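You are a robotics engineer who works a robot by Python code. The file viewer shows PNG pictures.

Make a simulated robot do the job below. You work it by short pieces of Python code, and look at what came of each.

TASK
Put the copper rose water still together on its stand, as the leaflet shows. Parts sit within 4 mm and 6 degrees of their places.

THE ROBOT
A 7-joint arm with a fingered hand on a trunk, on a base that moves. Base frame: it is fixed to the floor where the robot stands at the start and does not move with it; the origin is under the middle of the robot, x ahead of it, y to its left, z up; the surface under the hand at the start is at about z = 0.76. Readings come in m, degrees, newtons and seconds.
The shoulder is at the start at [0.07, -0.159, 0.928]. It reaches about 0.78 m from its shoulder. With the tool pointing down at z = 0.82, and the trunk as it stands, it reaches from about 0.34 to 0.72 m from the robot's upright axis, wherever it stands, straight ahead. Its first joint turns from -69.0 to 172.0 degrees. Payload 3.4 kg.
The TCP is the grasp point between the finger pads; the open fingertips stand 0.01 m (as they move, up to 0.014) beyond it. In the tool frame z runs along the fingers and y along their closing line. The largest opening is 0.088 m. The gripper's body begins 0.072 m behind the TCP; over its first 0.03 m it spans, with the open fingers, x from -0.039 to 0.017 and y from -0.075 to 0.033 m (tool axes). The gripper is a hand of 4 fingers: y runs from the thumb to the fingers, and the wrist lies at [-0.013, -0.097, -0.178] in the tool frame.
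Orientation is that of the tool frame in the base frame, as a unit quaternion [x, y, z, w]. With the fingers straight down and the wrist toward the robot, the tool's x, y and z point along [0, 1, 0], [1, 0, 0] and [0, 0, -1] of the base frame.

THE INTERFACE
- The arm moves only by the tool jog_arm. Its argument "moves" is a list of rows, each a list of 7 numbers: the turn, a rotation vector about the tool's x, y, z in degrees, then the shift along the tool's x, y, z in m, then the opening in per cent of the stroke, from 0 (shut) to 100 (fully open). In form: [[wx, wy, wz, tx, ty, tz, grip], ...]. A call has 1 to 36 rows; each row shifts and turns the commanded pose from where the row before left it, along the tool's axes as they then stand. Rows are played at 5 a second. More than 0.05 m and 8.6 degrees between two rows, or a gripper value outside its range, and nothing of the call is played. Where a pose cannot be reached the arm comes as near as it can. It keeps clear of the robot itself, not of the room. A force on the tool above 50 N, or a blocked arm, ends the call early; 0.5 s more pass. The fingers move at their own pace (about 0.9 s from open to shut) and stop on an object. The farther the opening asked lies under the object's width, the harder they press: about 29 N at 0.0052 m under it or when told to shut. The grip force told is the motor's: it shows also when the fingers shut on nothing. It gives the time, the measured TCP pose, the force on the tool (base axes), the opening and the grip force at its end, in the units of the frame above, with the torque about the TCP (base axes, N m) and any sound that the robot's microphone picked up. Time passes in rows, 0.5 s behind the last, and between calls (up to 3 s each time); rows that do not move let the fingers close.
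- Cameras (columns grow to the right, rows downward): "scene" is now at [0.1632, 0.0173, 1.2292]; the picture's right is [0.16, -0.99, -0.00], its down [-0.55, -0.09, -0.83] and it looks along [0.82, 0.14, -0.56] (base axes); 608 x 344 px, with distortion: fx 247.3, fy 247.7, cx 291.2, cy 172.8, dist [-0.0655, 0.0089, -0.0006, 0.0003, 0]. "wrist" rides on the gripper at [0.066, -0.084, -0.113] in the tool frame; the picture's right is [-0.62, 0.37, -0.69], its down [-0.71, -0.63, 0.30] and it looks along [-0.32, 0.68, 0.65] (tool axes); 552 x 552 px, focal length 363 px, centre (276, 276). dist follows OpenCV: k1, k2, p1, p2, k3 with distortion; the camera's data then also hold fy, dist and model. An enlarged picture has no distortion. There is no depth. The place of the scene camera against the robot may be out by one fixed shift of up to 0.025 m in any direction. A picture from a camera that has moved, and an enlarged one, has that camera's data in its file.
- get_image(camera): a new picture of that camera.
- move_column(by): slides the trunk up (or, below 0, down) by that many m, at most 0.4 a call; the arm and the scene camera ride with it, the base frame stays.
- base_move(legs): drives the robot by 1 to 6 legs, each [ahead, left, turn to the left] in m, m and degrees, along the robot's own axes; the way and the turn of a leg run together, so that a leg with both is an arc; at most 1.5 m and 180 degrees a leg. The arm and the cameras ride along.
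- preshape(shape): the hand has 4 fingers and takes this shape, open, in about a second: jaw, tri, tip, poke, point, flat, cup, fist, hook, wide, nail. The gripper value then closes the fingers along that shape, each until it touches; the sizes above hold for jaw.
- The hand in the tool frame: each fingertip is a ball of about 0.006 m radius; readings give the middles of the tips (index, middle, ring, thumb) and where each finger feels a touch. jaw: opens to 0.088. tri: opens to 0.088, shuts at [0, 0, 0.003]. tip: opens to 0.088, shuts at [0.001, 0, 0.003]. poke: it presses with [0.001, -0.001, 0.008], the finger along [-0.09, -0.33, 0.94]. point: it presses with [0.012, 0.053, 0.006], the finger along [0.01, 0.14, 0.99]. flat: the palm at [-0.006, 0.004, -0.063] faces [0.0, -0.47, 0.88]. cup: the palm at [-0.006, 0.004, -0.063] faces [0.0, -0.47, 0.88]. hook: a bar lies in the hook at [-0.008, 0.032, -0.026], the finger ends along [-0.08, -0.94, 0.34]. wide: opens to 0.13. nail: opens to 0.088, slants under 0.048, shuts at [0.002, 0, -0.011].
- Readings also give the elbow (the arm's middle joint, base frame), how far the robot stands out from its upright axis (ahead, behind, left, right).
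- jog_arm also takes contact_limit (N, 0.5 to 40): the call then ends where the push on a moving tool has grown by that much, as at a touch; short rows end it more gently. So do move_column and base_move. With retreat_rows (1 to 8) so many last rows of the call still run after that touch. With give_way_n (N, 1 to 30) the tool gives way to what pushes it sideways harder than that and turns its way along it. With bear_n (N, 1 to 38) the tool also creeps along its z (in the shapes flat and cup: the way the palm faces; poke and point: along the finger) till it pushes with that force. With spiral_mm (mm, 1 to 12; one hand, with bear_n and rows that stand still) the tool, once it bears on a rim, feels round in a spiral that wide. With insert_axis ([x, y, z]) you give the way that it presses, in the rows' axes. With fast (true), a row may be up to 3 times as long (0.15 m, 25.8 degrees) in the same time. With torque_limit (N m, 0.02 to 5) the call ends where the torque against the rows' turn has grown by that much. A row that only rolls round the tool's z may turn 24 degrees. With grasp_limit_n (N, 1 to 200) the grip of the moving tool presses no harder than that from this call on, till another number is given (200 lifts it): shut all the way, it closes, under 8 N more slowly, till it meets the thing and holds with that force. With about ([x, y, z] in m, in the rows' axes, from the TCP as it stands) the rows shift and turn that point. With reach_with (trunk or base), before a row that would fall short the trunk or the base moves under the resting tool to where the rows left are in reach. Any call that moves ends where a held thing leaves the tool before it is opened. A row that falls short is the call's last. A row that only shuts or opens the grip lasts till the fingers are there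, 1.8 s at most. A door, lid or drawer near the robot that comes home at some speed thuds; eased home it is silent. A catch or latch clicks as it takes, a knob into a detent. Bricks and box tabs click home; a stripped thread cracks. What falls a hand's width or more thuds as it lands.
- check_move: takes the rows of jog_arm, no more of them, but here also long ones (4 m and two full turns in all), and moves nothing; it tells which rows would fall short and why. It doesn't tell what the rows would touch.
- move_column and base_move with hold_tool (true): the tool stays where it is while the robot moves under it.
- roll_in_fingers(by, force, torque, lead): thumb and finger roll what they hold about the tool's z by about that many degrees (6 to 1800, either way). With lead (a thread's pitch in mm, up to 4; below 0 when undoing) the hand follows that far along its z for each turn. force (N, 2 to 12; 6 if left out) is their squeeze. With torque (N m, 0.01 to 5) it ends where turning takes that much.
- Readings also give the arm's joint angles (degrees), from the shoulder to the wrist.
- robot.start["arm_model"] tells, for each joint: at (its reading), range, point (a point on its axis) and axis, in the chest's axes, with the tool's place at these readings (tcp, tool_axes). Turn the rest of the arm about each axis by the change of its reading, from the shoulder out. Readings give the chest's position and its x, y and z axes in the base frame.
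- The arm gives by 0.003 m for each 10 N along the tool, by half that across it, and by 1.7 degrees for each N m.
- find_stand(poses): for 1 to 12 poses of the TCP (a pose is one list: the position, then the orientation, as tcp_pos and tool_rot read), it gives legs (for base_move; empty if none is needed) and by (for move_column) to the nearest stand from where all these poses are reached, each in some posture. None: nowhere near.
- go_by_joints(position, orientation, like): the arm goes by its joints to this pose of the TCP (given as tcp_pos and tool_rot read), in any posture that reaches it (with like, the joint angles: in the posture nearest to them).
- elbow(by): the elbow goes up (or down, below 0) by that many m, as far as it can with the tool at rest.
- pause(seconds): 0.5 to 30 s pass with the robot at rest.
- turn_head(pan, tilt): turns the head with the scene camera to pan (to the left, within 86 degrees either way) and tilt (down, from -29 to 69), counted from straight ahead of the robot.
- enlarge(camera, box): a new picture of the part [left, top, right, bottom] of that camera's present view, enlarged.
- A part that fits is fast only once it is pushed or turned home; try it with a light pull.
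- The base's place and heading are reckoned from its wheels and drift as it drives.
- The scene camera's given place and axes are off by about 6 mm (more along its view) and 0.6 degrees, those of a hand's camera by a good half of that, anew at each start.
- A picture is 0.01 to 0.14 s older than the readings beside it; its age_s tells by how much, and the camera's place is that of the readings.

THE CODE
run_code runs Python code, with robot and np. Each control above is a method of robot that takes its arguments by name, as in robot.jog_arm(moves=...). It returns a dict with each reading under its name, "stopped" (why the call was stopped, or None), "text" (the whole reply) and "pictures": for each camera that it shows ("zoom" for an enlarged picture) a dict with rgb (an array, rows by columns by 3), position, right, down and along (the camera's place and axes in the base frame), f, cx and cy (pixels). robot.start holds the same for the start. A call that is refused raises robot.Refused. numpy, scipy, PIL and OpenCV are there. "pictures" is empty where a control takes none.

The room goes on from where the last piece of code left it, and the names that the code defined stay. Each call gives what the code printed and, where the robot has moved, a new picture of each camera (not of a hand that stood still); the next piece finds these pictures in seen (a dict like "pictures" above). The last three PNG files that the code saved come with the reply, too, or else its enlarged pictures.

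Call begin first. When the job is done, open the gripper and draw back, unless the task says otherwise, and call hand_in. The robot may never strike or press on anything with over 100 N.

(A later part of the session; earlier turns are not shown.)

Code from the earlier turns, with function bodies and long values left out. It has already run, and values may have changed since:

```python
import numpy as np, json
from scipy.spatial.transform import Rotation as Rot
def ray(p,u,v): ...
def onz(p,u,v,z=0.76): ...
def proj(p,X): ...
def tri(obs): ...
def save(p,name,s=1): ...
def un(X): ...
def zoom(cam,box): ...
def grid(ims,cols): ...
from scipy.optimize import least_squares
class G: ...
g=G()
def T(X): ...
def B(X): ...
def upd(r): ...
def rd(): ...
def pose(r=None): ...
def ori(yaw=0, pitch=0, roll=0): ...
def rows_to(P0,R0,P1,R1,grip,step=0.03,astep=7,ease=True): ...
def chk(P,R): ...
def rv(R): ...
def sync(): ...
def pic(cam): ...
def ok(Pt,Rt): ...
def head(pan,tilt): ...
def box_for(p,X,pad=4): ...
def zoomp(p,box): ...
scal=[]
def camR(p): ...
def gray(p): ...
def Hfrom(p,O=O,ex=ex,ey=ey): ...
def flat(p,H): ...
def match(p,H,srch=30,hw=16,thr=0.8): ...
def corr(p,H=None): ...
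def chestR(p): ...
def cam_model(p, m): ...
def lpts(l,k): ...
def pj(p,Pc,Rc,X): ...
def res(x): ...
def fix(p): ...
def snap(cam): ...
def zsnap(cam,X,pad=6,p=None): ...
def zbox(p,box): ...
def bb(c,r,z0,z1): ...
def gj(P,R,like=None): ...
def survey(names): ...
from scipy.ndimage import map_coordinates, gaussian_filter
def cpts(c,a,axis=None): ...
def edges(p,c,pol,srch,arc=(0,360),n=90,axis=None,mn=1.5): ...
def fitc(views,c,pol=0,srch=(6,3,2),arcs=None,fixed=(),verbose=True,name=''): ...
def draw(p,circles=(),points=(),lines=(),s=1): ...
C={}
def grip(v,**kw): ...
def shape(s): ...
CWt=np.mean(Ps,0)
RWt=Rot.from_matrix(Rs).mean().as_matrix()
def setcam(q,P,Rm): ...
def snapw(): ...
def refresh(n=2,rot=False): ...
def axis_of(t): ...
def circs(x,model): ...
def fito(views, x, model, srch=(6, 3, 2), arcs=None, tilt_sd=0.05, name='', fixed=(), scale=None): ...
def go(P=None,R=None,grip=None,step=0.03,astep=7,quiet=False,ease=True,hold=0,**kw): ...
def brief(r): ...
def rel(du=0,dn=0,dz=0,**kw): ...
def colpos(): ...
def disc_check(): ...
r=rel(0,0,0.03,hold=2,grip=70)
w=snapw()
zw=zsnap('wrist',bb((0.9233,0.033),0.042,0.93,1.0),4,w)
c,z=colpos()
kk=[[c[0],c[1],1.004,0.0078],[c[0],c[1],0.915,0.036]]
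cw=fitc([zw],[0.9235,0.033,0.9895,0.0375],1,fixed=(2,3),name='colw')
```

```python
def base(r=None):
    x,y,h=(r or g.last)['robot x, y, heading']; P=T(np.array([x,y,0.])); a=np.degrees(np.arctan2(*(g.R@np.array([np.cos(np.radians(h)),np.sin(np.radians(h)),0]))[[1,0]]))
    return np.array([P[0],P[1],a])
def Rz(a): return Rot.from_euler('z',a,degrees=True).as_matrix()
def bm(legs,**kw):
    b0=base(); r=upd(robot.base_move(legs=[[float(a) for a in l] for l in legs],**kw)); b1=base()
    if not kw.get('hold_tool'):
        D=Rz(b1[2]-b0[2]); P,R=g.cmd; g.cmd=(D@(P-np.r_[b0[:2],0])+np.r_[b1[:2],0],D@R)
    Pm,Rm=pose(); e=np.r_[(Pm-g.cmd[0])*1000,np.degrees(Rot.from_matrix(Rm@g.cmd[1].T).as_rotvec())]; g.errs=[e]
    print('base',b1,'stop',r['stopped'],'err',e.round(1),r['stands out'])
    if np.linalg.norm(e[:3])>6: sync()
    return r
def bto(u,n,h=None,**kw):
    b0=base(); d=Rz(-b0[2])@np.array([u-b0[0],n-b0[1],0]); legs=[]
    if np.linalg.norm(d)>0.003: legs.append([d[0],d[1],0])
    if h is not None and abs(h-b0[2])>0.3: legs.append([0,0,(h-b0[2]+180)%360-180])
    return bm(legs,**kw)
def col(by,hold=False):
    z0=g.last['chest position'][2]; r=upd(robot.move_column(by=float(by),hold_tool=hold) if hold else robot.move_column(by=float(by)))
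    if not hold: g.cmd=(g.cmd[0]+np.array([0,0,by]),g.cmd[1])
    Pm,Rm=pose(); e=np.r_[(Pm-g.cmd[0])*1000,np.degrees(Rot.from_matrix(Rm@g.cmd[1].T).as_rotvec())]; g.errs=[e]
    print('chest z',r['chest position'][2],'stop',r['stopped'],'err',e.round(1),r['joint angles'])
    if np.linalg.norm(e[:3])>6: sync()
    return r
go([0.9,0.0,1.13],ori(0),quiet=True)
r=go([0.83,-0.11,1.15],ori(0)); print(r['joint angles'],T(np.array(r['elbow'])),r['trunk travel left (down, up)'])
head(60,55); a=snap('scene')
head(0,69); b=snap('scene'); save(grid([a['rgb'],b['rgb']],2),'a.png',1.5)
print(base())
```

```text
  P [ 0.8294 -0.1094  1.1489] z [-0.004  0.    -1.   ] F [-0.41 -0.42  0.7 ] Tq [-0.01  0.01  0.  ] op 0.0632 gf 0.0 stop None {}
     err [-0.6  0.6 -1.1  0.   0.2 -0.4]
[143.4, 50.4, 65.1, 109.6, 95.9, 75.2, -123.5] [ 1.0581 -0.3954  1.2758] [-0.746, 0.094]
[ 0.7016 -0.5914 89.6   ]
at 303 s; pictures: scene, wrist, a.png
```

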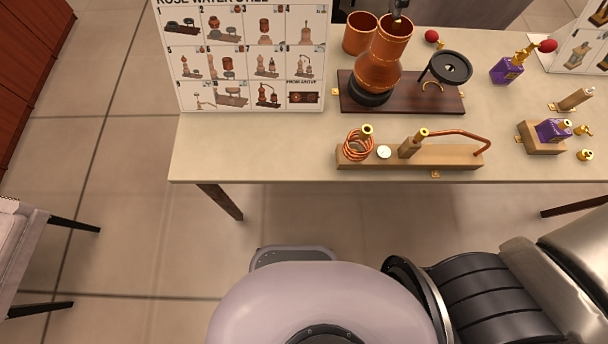

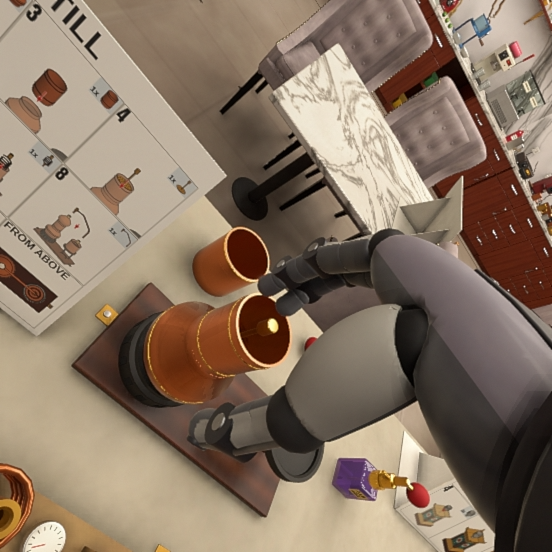

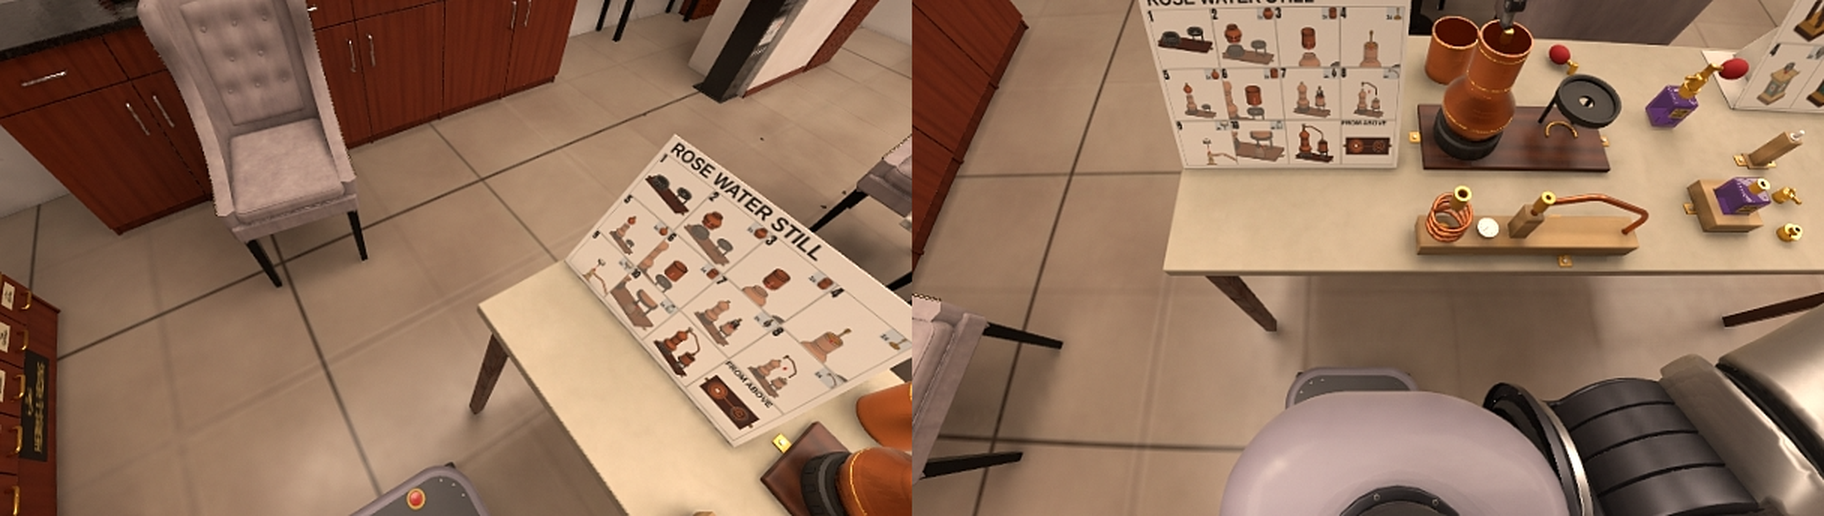

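```python
for z in (0.2,0.3): print(onz(b,440/1.5,368/1.5,z))
print('chest front',onz(b,490/1.5,392/1.5,1.2))
print('chair',onz(a,278/1.5,287/1.5,0),onz(a,365/1.5,260/1.5,0))
head(-20,50)
r=bto(0.70,-0.66)
r=bto(0.04,-0.66)
if not r['stopped']: r=bto(0.04,0.36)
if not r['stopped']: r=bto(0.04,0.36,-5)
head(-10,50)
```

```text
[ 0.6978 -0.372   0.2   ]
[ 0.6966 -0.3804  0.3   ]
chest front [ 0.7069 -0.4671  1.2   ]
chair [-0.4524 -0.6798  0.    ] [-0.394  -0.2878  0.    ]
base [ 0.7037 -0.6593 89.9   ] stop None err [-0.7  0.9 -1.3  0.   0.2 -0.7] [0.544, 0.258, 0.253, 0.432]
base [ 0.04   -0.6577 89.2   ] stop None err [ 5.3  1.8 -1.5  0.   0.1 -0.9] [0.543, 0.258, 0.258, 0.433]
base [ 0.0317  0.3451 90.2   ] stop None err [ 2.3 -2.4 -0.7  0.3  0.2 -0.7] [0.543, 0.254, 0.258, 0.432]
base [ 0.0374  0.3608 -3.9   ] stop None err [ 1.7 -5.4 -0.2  0.2 -0.1 -0.7] [0.543, 0.26, 0.261, 0.432]
at 321 s; pictures: scene, wrist
```

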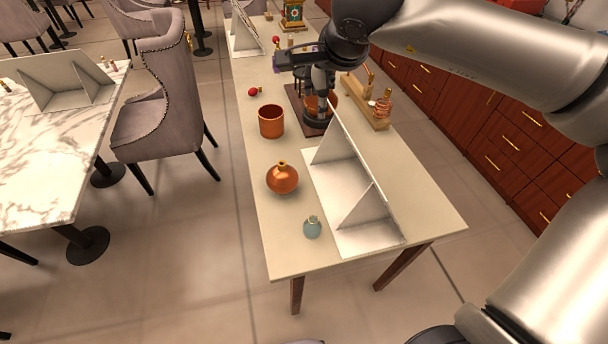

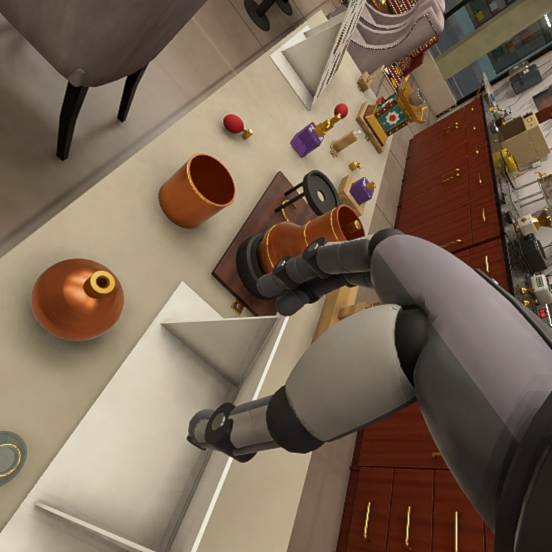

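```python
def register(meas,known):
    A=np.array(meas)[:,:2];K=np.array(known)[:,:2]; a=A-A.mean(0);k=K-K.mean(0)
    ang=np.degrees(np.arctan2((a[:,0]*k[:,1]-a[:,1]*k[:,0]).sum(),(a*k).sum())); D=Rz(ang); t=np.r_[K.mean(0),0]-D@np.r_[A.mean(0),0]
    print('reg ang',round(ang,2),'shift at mean',K.mean(0)-A.mean(0),'res mm',((np.c_[A,0*A[:,0]]@D.T+t)[:,:2]-K).round(4).tolist())
    g.R=D@g.R; g.t=D@g.t+t; g.cmd=(D@g.cmd[0]+t,D@g.cmd[1])
refresh(1,True)
s=snap('scene')
zb=zbox(s,[250,100,294,125]); zc=zbox(s,[372,82,402,100]); zo=zbox(s,[250,155,320,200]); zt=zbox(s,[280,210,340,244])
save(grid([z['rgb'] for z in (zb,zc,zo,zt)],2),'a.png',1.5)
print(onz(s,271,112,0.8512),onz(s,388,90,0.9175),onz(s,468,229,0.7555),onz(s,271,281,0.7555))
```

```text
[0.9294 0.2402 0.8512] [ 0.8736 -0.182   0.9175] [ 0.3768 -0.2364  0.7555] [0.3786 0.3519 0.7555]
at 321 s; pictures: a.png
```

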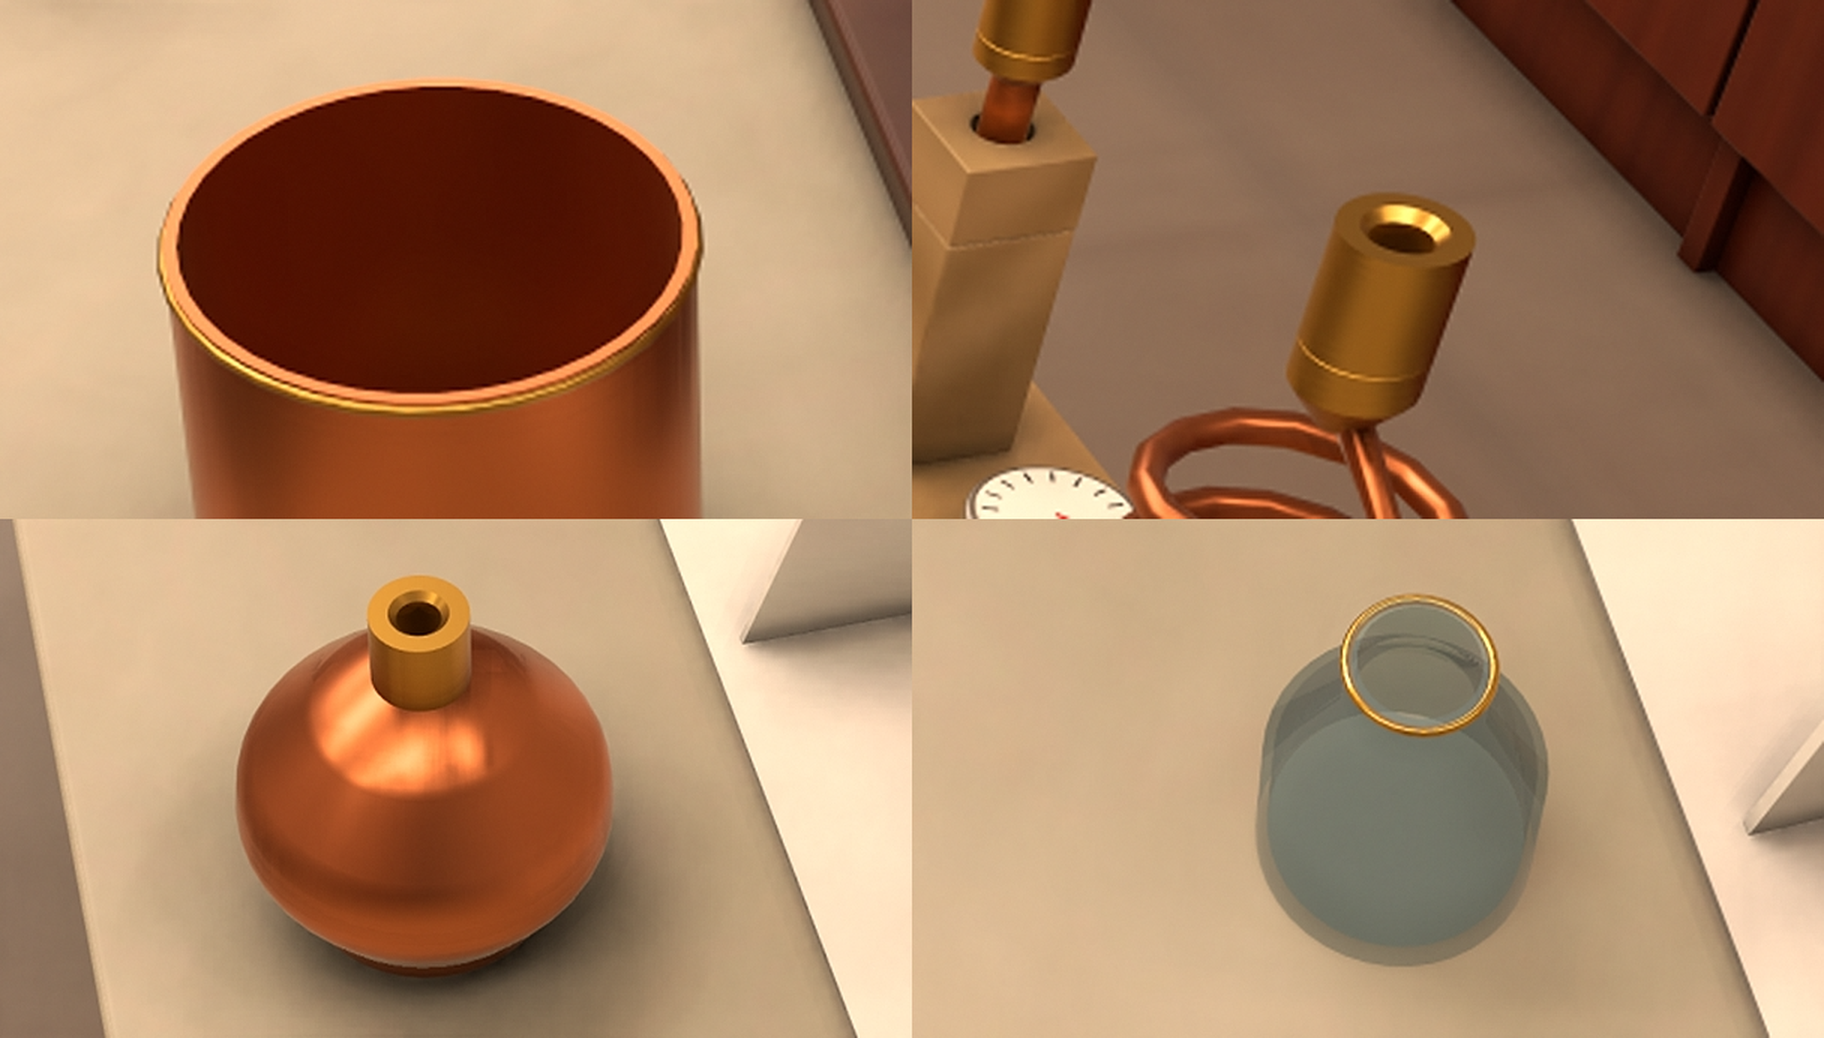

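```python
b1=fitc([zb],[*onz(zb,431/1.5,236/1.5,0.8512),0.0454],1,fixed=(2,3),name='bucket')
c1=fitc([zc],[*onz(zc,493/1.5,229/1.5,0.9175),0.012],0,fixed=(2,3),name='coil')
register([b1,c1],[C['bucket'],C['coil']])
s=snap('scene'); w=snapw(); zo=zbox(s,[250,155,320,200]); zt=zbox(s,[280,210,340,244])
X,e=tri([(zo,419/1.5,(612-519)/1.5),(w,103,282)]); print('onion',X,e); ON=X
Xb,e=tri([(zt,508/1.5,(665-519)/1.5),(w,5,458)]); print('bottle',Xb,e)
print(onz(s,468,229,0.7555),onz(s,271,281,0.7555), base())
for yaw in (-90,-105,-75): print(yaw,ok([ON[0],ON[1],0.92],ori(yaw)),g.chk[:200])
r=go([ON[0]-0.01,ON[1]+0.01,1.13],ori(-95)); print(r['joint angles'],T(np.array(r['elbow'])))
r=go([ON[0],ON[1],1.0],ori(-100),contact_limit=6); print(r['joint angles'],T(np.array(r['elbow'])))
```

```text
bucket [0.934  0.2404 0.8512 0.0454] n [90] med px 0.23
coil [ 0.8756 -0.1866  0.9175  0.012 ] n [87] med px 0.01
reg ang -0.2 shift at mean [-0.027 -0.009] res mm [[0.0001, 0.0004], [-0.0001, -0.0004]]
onion [0.5854 0.2471 0.9185] [0.013 0.013]
bottle [0.4326 0.2058 0.8727] [0.0118 0.0118]
[ 0.3489 -0.2435  0.7555] [0.3528 0.3448 0.7555] [ 0.0117  0.3549 -4.0038]
-90 True every row is in reach
fingertips at the last pose, as now bent (base frame): [[0.571, 0.406, 0.915], [0.574, 0.391, 0.916], [0.536, 0.368, 0.966], [0.501, 0.381, 0.916]]
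-105 True every row is in reach
fingertips at the last pose, as now bent (base frame): [[0.574, 0.397, 0.915], [0.573, 0.382, 0.916], [0.531, 0.369, 0.966], [0.5, 0.39, 0.916]]
-75 True every row is in reach
fingertips at the last pose, as now bent (base frame): [[0.566, 0.414, 0.915], [0.572, 0.4, 0.916], [0.542, 0.368, 0.966], [0.505, 0.372, 0.916]]
  P [0.5762 0.2569 1.1289] z [-0.002  0.003 -1.   ] F [-0.15  0.24  0.4 ] Tq [-0.   -0.01 -0.02] op 0.0632 gf 0.0 stop None {}
     err [ 0.7 -0.2 -1.1  0.2  0.1  0.1]
[132.2, 29.8, 65.4, 87.8, 95.6, 68.6, -123.4] [0.2612 0.0561 1.2859]
  P [0.5875 0.2468 1.0005] z [-0.004 -0.001 -1.   ] F [ 0.83 -0.41 -0.2 ] Tq [0.   0.01 0.03] op 0.0632 gf 0.1 stop None {}
     err [ 2.1 -0.2  0.5 -0.   0.3  0.1]
[123.4, 30.0, 56.1, 96.0, 80.9, 58.3, -105.4] [0.2835 0.054  1.2511]
at 329 s; pictures: scene, wrist, 399_zoom.png, 400_zoom.png
```

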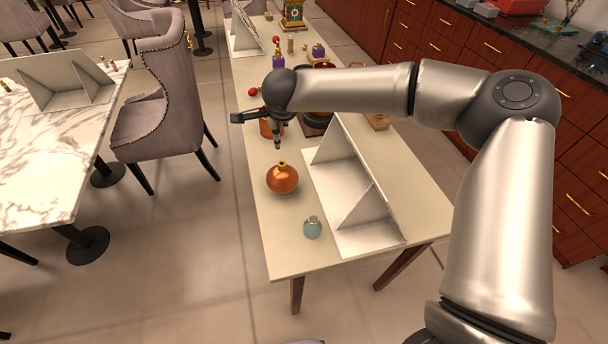

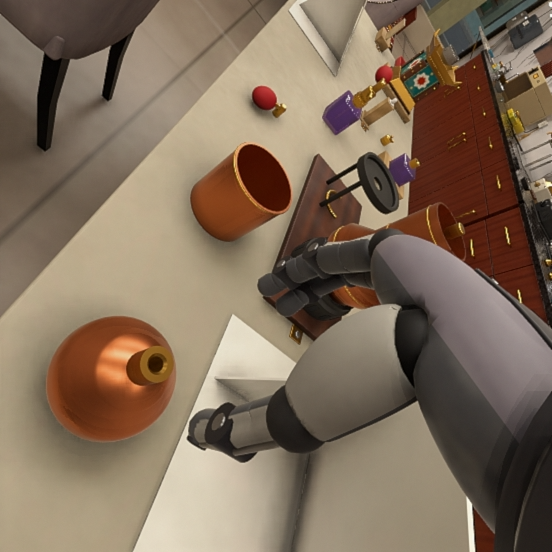

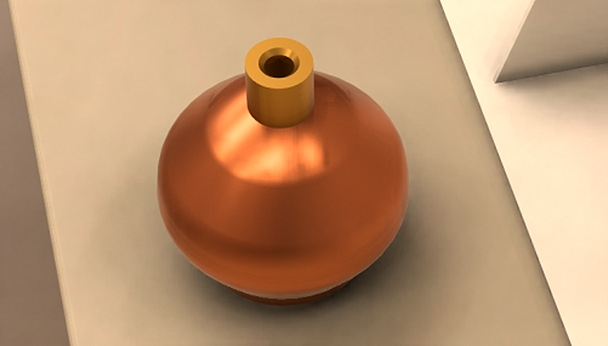

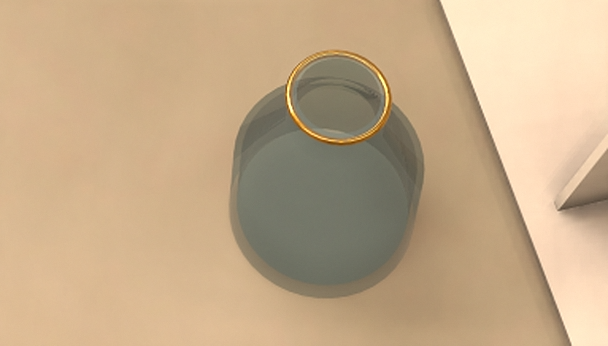

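```python
refresh()
w=snapw(); s=snap('scene'); zo=zbox(s,[250,155,320,200])
zbw=zbox(w,[200,130,310,230]); zow=zbox(w,[110,325,200,410])
bw=fitc([zbw],[*onz(w,262,177,0.8512),0.0454],1,fixed=(2,3),name='bucket w',srch=(10,4,2))
print('known',C['bucket'])
sh0=chestR(scal[0])@g.m[12:15]; print('shift base',sh0,'table',g.R@sh0,'applied now',g.R@chestR(s)@g.m[12:15])
def cam_model(p,m):
    Rc=camR(p); u_,_,vt=np.linalg.svd(Rc); Rc=u_@vt
    Pc=np.array(p['position'],float)
    if p['cam']=='wrist': return Pc+Rc@m[0:3], Rc@Rot.from_rotvec(m[3:6]).as_matrix()
    return Pc+Rc@m[6:9]+(sh0 if g.worldshift else chestR(p)@m[12:15]), Rc@Rot.from_rotvec(m[9:12]).as_matrix()
for g.worldshift in (False,True):
    s=snap('scene'); zo=zbox(s,[250,155,320,200]); print(g.worldshift,tri([(zo,279,62),(w,154.5,364.5)]),onz(s,468,229,0.7555),onz(s,271,281,0.7555))
```

```text
bucket w [0.8815 0.2142 0.8512 0.0454] n [33] med px 0.61
known [0.9078 0.2308 0.8512 0.0454]
shift base [-0.0196 -0.0024 -0.0003] table [-0.0196  0.0023 -0.0003] applied now [ 0.0036  0.0194 -0.0003]
False (array([0.5829, 0.2588, 0.9283]), array([0.0031, 0.0031])) [ 0.3493 -0.2434  0.7555] [0.3532 0.345  0.7555]
True (array([0.6041, 0.2355, 0.8757]), array([0.0002, 0.0002])) [ 0.3261 -0.2606  0.7555] [0.33   0.3278 0.7555]
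at 329 s; pictures: 411_zoom.png, 413_zoom.png, 415_zoom.png
```

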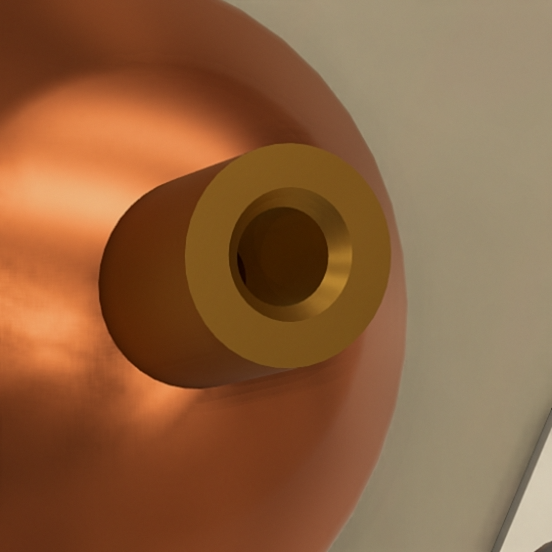

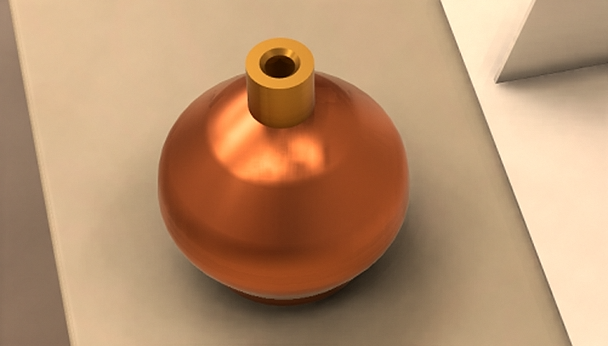

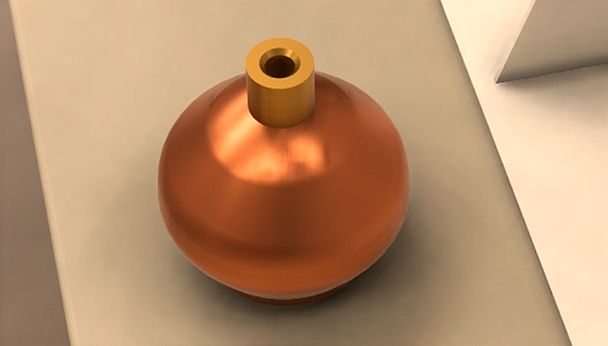

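```python
g.worldshift=True
zb2=fix(zb['raw']|{'rgb':zb['rgb']}); zc2=fix(zc['raw']|{'rgb':zc['rgb']})
b1=fitc([zb2],[*onz(zb2,431/1.5,236/1.5,0.8512),0.0454],1,fixed=(2,3),name='bucket')
c1=fitc([zc2],[*onz(zc2,493/1.5,229/1.5,0.9175),0.012],0,fixed=(2,3),name='coil')
register([b1,c1],[C['bucket'],C['coil']])
w=snapw(); s=snap('scene'); zo=zbox(s,[250,155,320,200]); zow=zbox(w,[110,325,200,410]); zt=zbox(s,[280,210,340,244])
X,e=tri([(zo,279,62),(zow,288,255)]); print(X,e)
ON=fitc([zo,zow],[*X,0.012],0,name='onion collar',srch=(6,3,2)); fitc([zow],[*ON[:3],0.007],0,name='hole',fixed=(0,1,2))
zbw=zbox(w,[200,130,310,230]); bw=fitc([zbw],C['bucket'],1,fixed=(2,3),name='bucket w',srch=(10,4,2))
cs=[ON,[ON[0],ON[1],ON[2]-0.022,0.012],[ON[0],ON[1],0.805,0.053],[ON[0],ON[1],0.7555,0.035],[ON[0],ON[1],0.768,0.04]]
Xb=onz(zt,327,208,0.7555); print('bottle base',Xb)
cb=[[Xb[0],Xb[1],0.7555,0.026],[Xb[0],Xb[1],0.795,0.026],[Xb[0],Xb[1],0.825,0.0135]]
save(grid([draw(zo,cs),draw(zt,cb)],2),'a.png',1.5)
```

```text
bucket [0.8846 0.2141 0.8512 0.0454] n [90] med px 0.13
coil [ 0.8247 -0.2127  0.9175  0.012 ] n [90] med px 0.23
reg ang -0.0 shift at mean [0.0232 0.0172] res mm [[0.0001, 0.0004], [-0.0001, -0.0004]]
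[0.6281 0.2519 0.8754] [0.0006 0.0006]
onion collar [0.6294 0.2504 0.8737 0.0126] n [49, 89] med px 0.21
hole [0.6294 0.2504 0.8737 0.0076] n [87] med px 0.24
bucket w [0.906  0.2308 0.8512 0.0454] n [31] med px 0.55
bottle base [0.4613 0.2037 0.7555]
at 329 s; pictures: a.png
```

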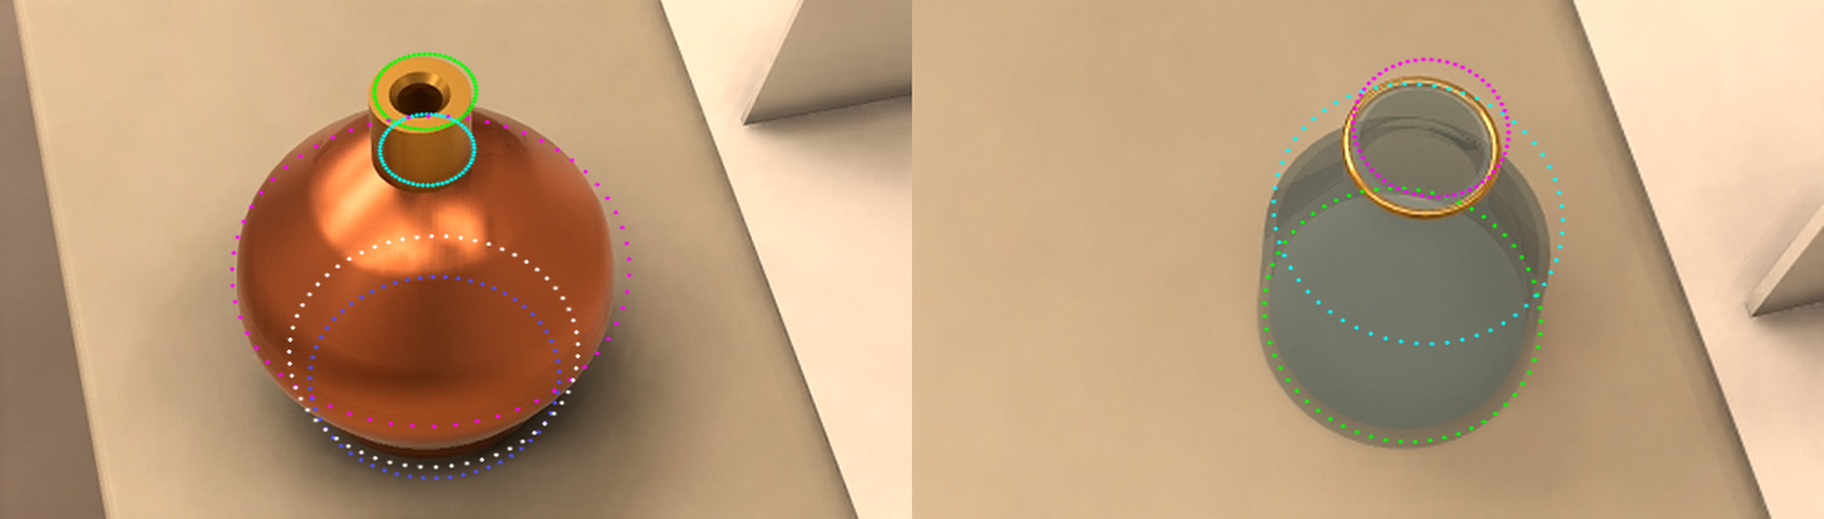

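```python
def fore_clear(segs):
    P,R=pose(); Wr=P+R@np.array([-0.013,-0.097,-0.178]); E=T(np.array(g.last['elbow']))
    A=Wr+np.linspace(0,1,30)[:,None]*(E-Wr); out=[]
    for a,b in segs:
        Q=np.array(a)+np.linspace(0,1,40)[:,None]*(np.array(b)-np.array(a)); out.append(np.linalg.norm(A[:,None]-Q[None],axis=2).min().round(3))
    print('wrist',Wr,'elbow',E,'forearm axis clearance',out)
LT=([0.362,0.107,1.023],[0.775,0.107,1.028])
col(0.06,True)
r=go([ON[0],ON[1],0.91],grip=55,contact_limit=6,hold=2); refresh(); fore_clear([LT])
w=snapw(); zow2=zsnap('wrist',bb(ON,0.016,0.85,0.88),6,w)
o2=fitc([zow2],ON,0,name='near',srch=(14,6,2),fixed=(2,)); o3=fitc([zow2,zow],o2,0,name='two',srch=(10,5,2))
save(draw(zow2,[o2]),'a.png')
```

```text
chest z 1.1803 stop None err [-0.3 -0.5 -0.7  0.1  0.2  0.1] [117.7, 29.0, 53.0, 97.0, 73.0, 54.0, -98.3]
  P [0.6299 0.2519 0.911 ] z [-0.004  0.002 -1.   ] F [ 0.12  0.21 -0.26] Tq [-0.03  0.01 -0.01] op 0.0493 gf 0.1 stop None {}
     err [0.5 1.5 1.  0.1 0.2 0.1]
wrist [0.5328 0.2553 1.0894] elbow [0.3441 0.0863 1.2399] forearm axis clearance [np.float64(0.147)]
near [0.6291 0.2512 0.8737 0.0125] n [86] med px 0.12
two [0.6315 0.2484 0.8685 0.0129] n [86, 90] med px 0.48
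at 334 s; pictures: scene, wrist, a.png
```

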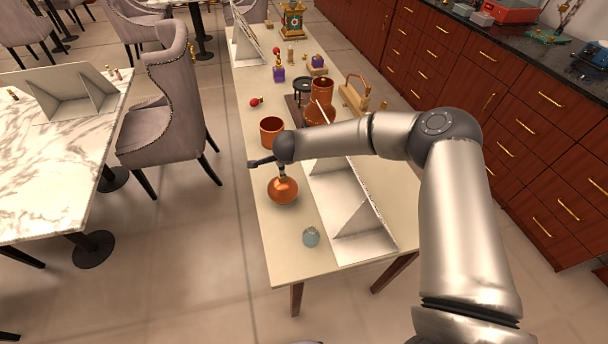

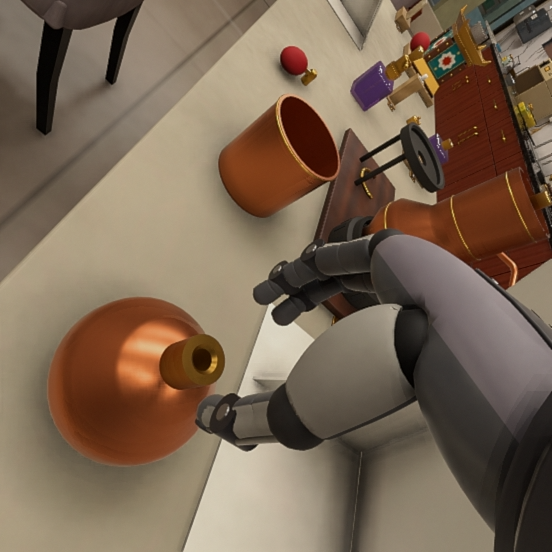

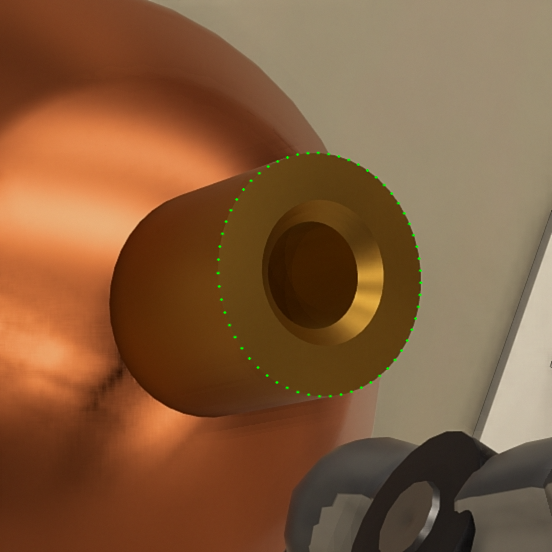

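```python
go([0.6291,0.2512,0.885],quiet=True,grip=48)
r=go([0.6291,0.2512,0.8645],step=0.005,contact_limit=3,hold=2); fore_clear([LT])
w0=snapw()
if not r['stopped']:
    r=grip(0,grasp_limit_n=7); r=grip(0,grasp_limit_n=13); r=rd(); brief(r); print(r['fingertips'],r.get('touch'))
    w1=snapw(); ON_grasp=g.cmd
    r=rel(0,0,0.02,step=0.004,hold=4); print(r['fingertips'])
    w=snapw(); save(grid([w0['rgb'],w1['rgb'],w['rgb']],3),'a.png',1.1); on_w0=w0
```

```text
P [0.6309 0.2508 0.8638] z [-0.003  0.001 -1.   ] F [ 0.06 -0.26 -0.24] Tq [-0.02 -0.01  0.01] op 0.0414 gf 0.0 stop None {}
     err [ 1.8 -0.4 -0.7  0.   0.2  0.1]
wrist [0.5336 0.2545 1.0421] elbow [0.3513 0.0974 1.2078] forearm axis clearance [np.float64(0.119)]
  P [0.6309 0.2509 0.8635] z [-0.004  0.002 -1.   ] F [-0.05 -0.06 -0.16] Tq [-0.01  0.    0.03] op 0.0199 gf 8.7 stop None {}
[[0.0064, 0.0153, 0.0028], [-0.008, 0.0165, 0.003], [-0.0211, -0.0038, -0.0552], [0.0005, -0.0152, 0.0016]] [[0.0064, 0.0114, 0.0029], [-0.0072, 0.0119, 0.0033], None, [-0.0009, -0.0118, 0.0027]]
  P [0.6308 0.25   0.8852] z [-0.004  0.002 -1.   ] F [ 0.06  0.33 -2.02] Tq [-0.02 -0.01 -0.02] op 0.0181 gf 12.8 stop None {}
     err [ 1.7 -1.2  0.7  0.1  0.2  0.1]
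[[0.0072, 0.0141, 0.0039], [-0.0069, 0.0158, 0.0034], [-0.0211, -0.0038, -0.0552], [0.0005, -0.0152, 0.0016]]
at 342 s; pictures: scene, wrist, a.png
```

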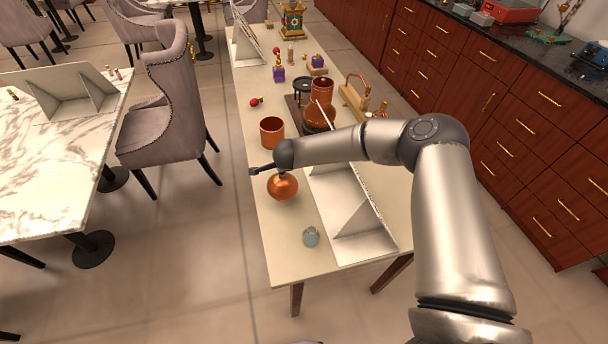

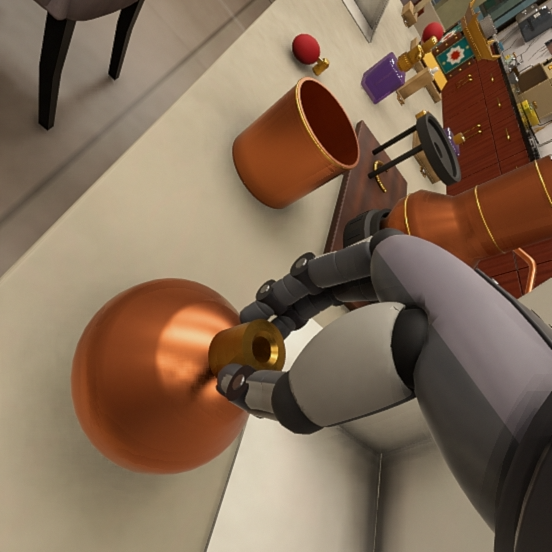

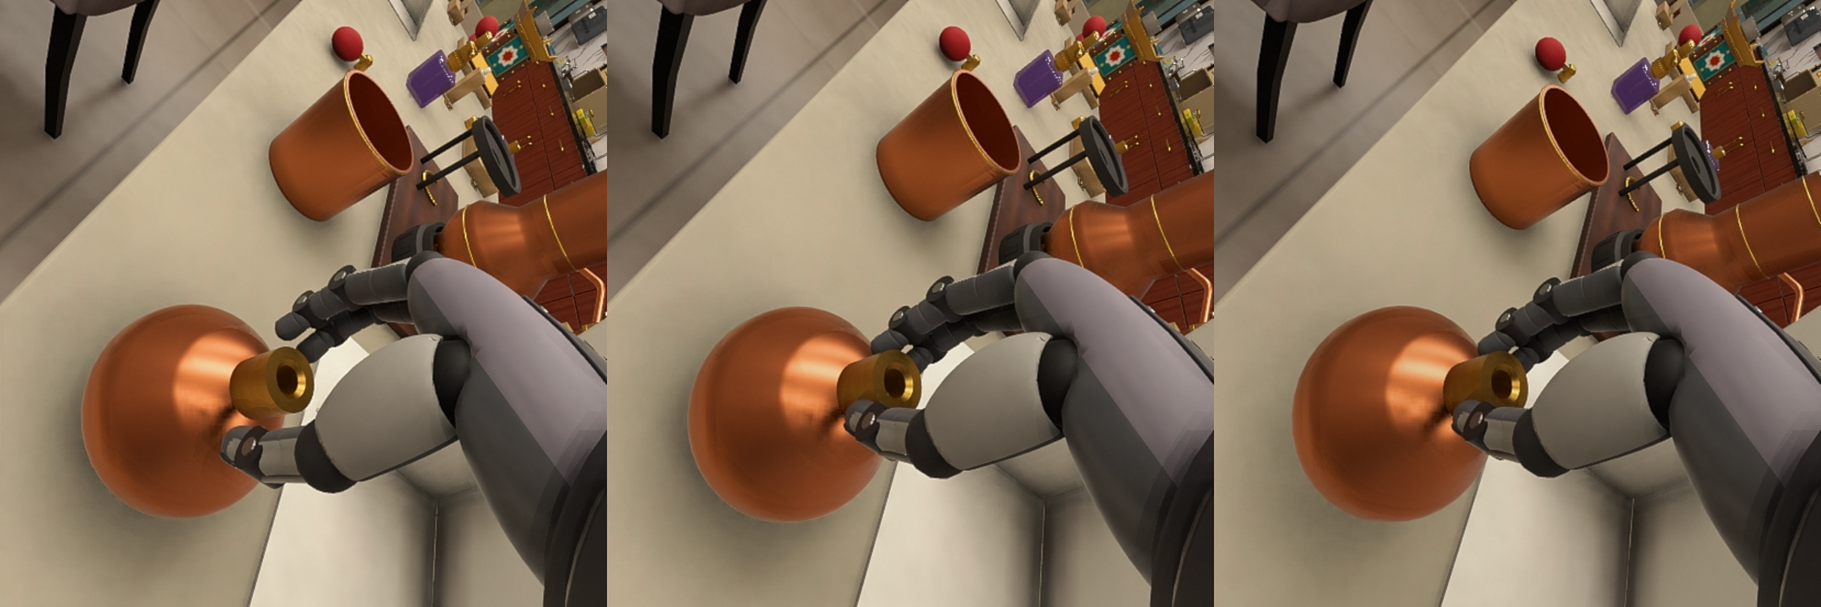

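```python
go([0.6291,0.2512,1.05],step=0.015,quiet=True)
r=go([0.56,0.26,1.18],ori(-95),step=0.015,hold=2); fore_clear([LT]); print(r['joint angles'])
head(-10,40); s=snap('scene'); P=g.cmd[0]; z=zsnap('scene',bb(P,0.055,P[2]-0.12,P[2]+0.02),2,s); save(z,'a.png',1.5)
on_w1=snapw()
r=bto(0.035,-0.68)
brief(r)
if not r['stopped']: r=bto(0.035,-0.68,90); brief(r)
if not r['stopped']: r=bto(0.78,-0.66); brief(r)
head(-10,45)
```

```text
P [0.5609 0.2596 1.1796] z [-0.003  0.    -1.   ] F [-0.55 -0.26 -2.71] Tq [ 0.02  0.03 -0.02] op 0.0185 gf 13.5 stop None {}
     err [ 0.9 -0.4 -0.4  0.   0.2 -0.1]
wrist [0.4636 0.2552 1.3579] elbow [0.2578 0.0502 1.3488] forearm axis clearance [np.float64(0.331)]
[137.3, 36.7, 62.7, 100.4, 94.6, 68.5, -118.3]
base [ 0.04   -0.6663 -3.2069] stop None err [-3.1  8.2 -0.4  0.1  0.1 -0.2] [0.578, 0.258, 0.265, 0.38]
  P [ 0.5636 -0.7629  1.1796] z [-0.001  0.002 -1.   ] F [ 0.29  0.34 -1.4 ] Tq [-0.01  0.02  0.02] op 0.0184 gf 13.1 stop None {}
base [ 0.034  -0.6733 90.2931] stop None err [ 7.  -0.2  0.3 -0.2 -0.1 -0. ] [0.578, 0.255, 0.266, 0.38]
  P [ 0.1054 -0.145   1.1799] z [-0.001 -0.004 -1.   ] F [ 0.51 -0.02 -2.5 ] Tq [-0.02 -0.01  0.06] op 0.0183 gf 13.0 stop None {}
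base [ 0.7928 -0.663  89.7931] stop None err [-7.7  0.7  0.6  0.   0.   0.5] [0.578, 0.254, 0.264, 0.379]
  P [ 0.8611 -0.1347  1.1805] z [-0.001 -0.004 -1.   ] F [-0.77 -0.22 -1.4 ] Tq [0.   0.02 0.01] op 0.0183 gf 13.0 stop None {}
at 365 s; pictures: scene, wrist, a.png
```

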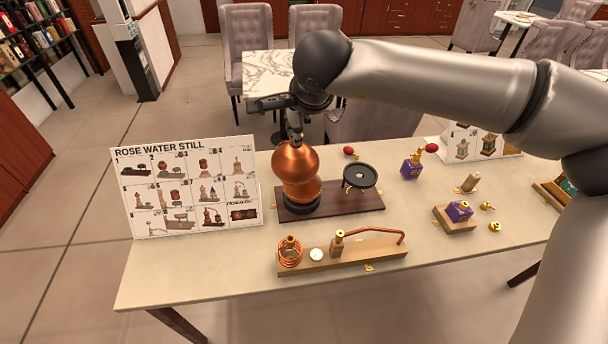

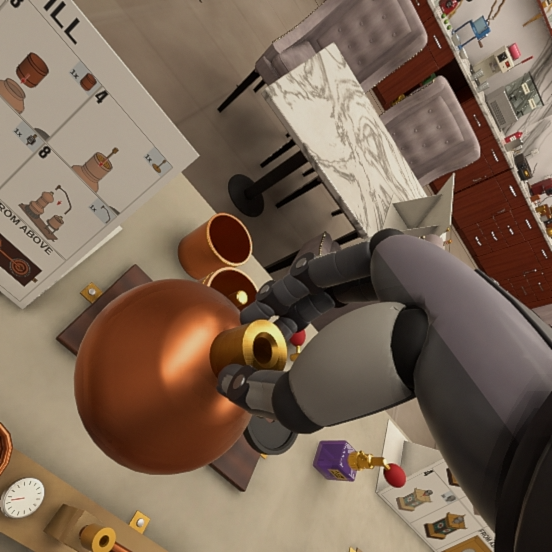

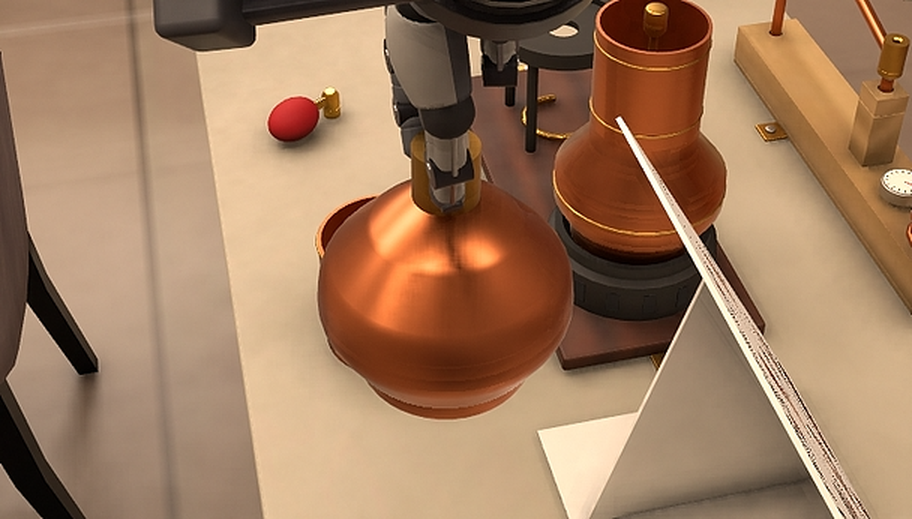

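```python
def findc(p,c,rng=0.025,st=0.001,pol=0):
    im=np.asarray(p['rgb']).astype(np.float32); a=np.radians(np.arange(0,360,10.))
    gx=np.stack([gaussian_filter(im[...,k],2.0,order=(0,1)) for k in range(3)],-1); gy=np.stack([gaussian_filter(im[...,k],2.0,order=(1,0)) for k in range(3)],-1)
    best=(-1,None); H,W=im.shape[:2]
    q0=proj(p,cpts(c,a)); t=proj(p,cpts(c,a+0.01))-q0; t/=np.linalg.norm(t,axis=1)[:,None]; nn=np.c_[t[:,1],-t[:,0]]
    ds=np.arange(-rng,rng+1e-9,st); DD=np.array([[x,y,0] for x in ds for y in ds])
    Q=proj(p,(cpts(c,a)[None]+DD[:,None]).reshape(-1,3)).reshape(len(DD),len(a),2)
    ix=np.clip(Q[...,0].astype(int),0,W-1); iy=np.clip(Q[...,1].astype(int),0,H-1)
    sc=np.sqrt(np.linalg.norm(gx[iy,ix]*nn[None,:,:1]+gy[iy,ix]*nn[None,:,1:],axis=2)).mean(1)
    c=np.array(c,float).copy(); c[:3]+=DD[sc.argmax()]; return c
def locate(c,pol=0,rng=0.02,s=None,cam='scene',name=''):
    s=s or (snap('scene') if cam=='scene' else snapw())
    z=zsnap(cam,bb(c,c[3]+rng,c[2],c[2]),1,s); c1=findc(z,c,rng)
    z=zsnap(cam,bb(c1,c[3]*1.15+0.003,c[2],c[2]),1,s); c2=fitc([z],c1,pol,fixed=(2,3),name=name,srch=(8,4,2)); return c2,draw(z,[c2])
C['ringO']=np.array([1.1232,0.0340,0.8763,0.058])
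def rereg(names,rng=0.025):
    s=snap('scene'); out=[locate(C[k],0,rng,s,name=k) for k in names]
    register([o[0] for o in out],[C[k] for k in names]); save(grid([o[1] for o in out],3),'reg.png',0.8)
bto(0.79,-0.575,90)
go([0.86,-0.11,1.18],ori(-10),step=0.015,quiet=True)
col(-0.14,True); fore_clear([LT]); head(-10,40)
rereg(['ringO','coil','thermo']); print(base())
```

```text
base [ 0.7836 -0.5775 90.4931] stop None err [10.5  2.5 -1.8 -0.1  0.1 -0.8] [0.58, 0.245, 0.262, 0.38]
chest z 1.042 stop None err [-0.3 -1.7  0.6 -0.1  0.1  0.3] [151.7, 32.6, 69.7, 90.3, 107.5, 88.9, -118.9]
wrist [ 0.8566 -0.2092  1.3588] elbow [ 1.0734 -0.3788  1.2581] forearm axis clearance [np.float64(0.465)]
ringO [1.125  0.0241 0.8763 0.058 ] n [90] med px 0.23
coil [ 0.8446 -0.1991  0.9175  0.0121] n [90] med px 0.27
thermo [ 0.9195 -0.2011  0.8098  0.0174] n [84] med px 0.24
reg ang 1.24 shift at mean [0.0015 0.0065] res mm [[0.0001, 0.0001], [-0.0002, -0.0001], [0.0001, -0.0]]
[ 0.795  -0.5746 91.7291]
at 373 s; pictures: scene, wrist, reg.png
```

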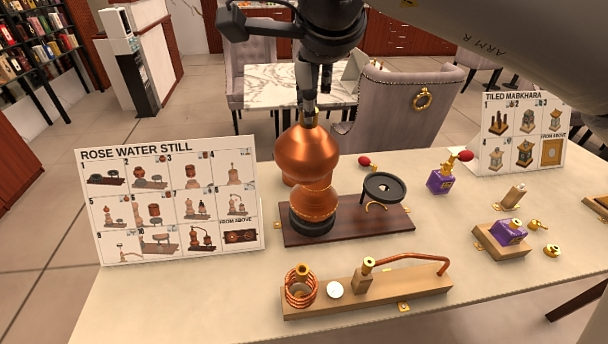

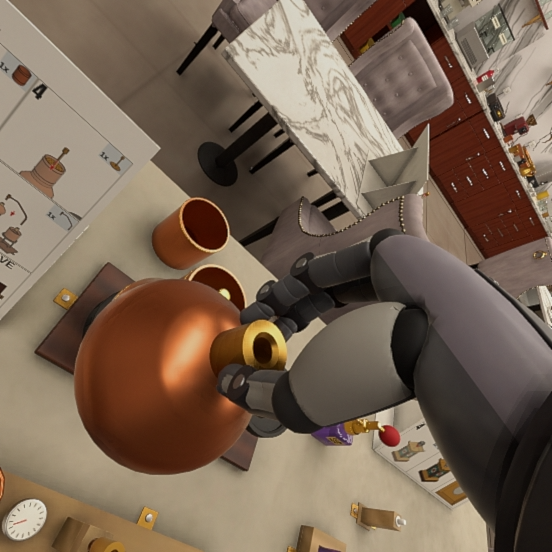

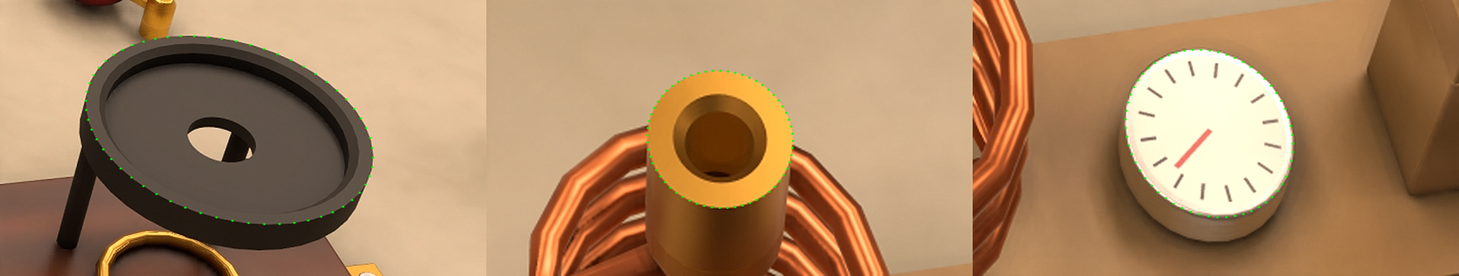

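```python
go([0.9235,0.0335,1.16],ori(-5),step=0.012,quiet=True,hold=1)
r=go([0.9235,0.0335,1.125],step=0.008,hold=3); refresh(2,True); print(r['joint angles'])
# tilt from the wrist picture: belly silhouette as a sphere, collar top as a circle, in tool frame
def toolcam(p): 
    q=dict(p); return setcam(q,CWt.copy(),RWt.copy())
def sil_sphere(p,c,rad,arc=(100,300)):
    c=np.array(c,float); 
    for sr in (8,4,2):
        d=c-p['P']; D=np.linalg.norm(d); ax=d/D
        cc=np.r_[c-ax*rad**2/D,rad*np.sqrt(1-rad**2/D**2)]
        a,q,nn=edges(p,cc,0,sr,(0,360),axis=ax,n=120,mn=3)
        rays=np.array([ray(p,*x)[1] for x in q])
        f=lambda x:(np.linalg.norm(np.cross(rays,x-p['P']),axis=1)-rad)*2000
        s=least_squares(f,c,loss='cauchy',f_scale=0.5,x_scale=0.001); c=s.x
    return c,np.median(np.abs(s.fun)),cc,ax
w=snapw(); outs=[]
for nm,p in (('upright',on_w0),('lifted',on_w1),('now',w)):
    q=toolcam(p); c,e,cc,ax=sil_sphere(q,[0,0,0.068],0.051); k=fitc([q],[0,0,-0.0095,0.0125],0,fixed=(2,3),srch=(5,3,2),verbose=False)
    print(nm,'belly',c,e.round(2),'collar',k); outs.append(draw(q,[np.r_[cc,ax],k]))
save(grid(outs,3),'a.png',1.1)
zs=zsnap('scene',bb((0.9235,0.0335),0.05,0.97,1.10),2); save(zs,'b.png',2)
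```

```text
P [0.9225 0.0334 1.1274] z [-0.002  0.    -1.   ] F [ 0.35 -0.13 -2.26] Tq [0.   0.   0.03] op 0.0182 gf 13.2 stop None {}
     err [-1.  -0.1  2.4  0.   0.1 -0. ]
[134.6, 29.9, 65.7, 67.0, 101.3, 76.3, -140.3]
upright belly [-0.003   0.0027  0.07  ] 0.23 collar [ 0.0013 -0.0028 -0.0095  0.0125]
lifted belly [-0.0034  0.0009  0.0686] 0.38 collar [-0.0015  0.0012 -0.0095  0.0125]
now belly [-0.0034  0.0007  0.068 ] 0.52 collar [ 0.0003  0.0009 -0.0095  0.0125]
at 378 s; pictures: scene, wrist, a.png, b.png
```

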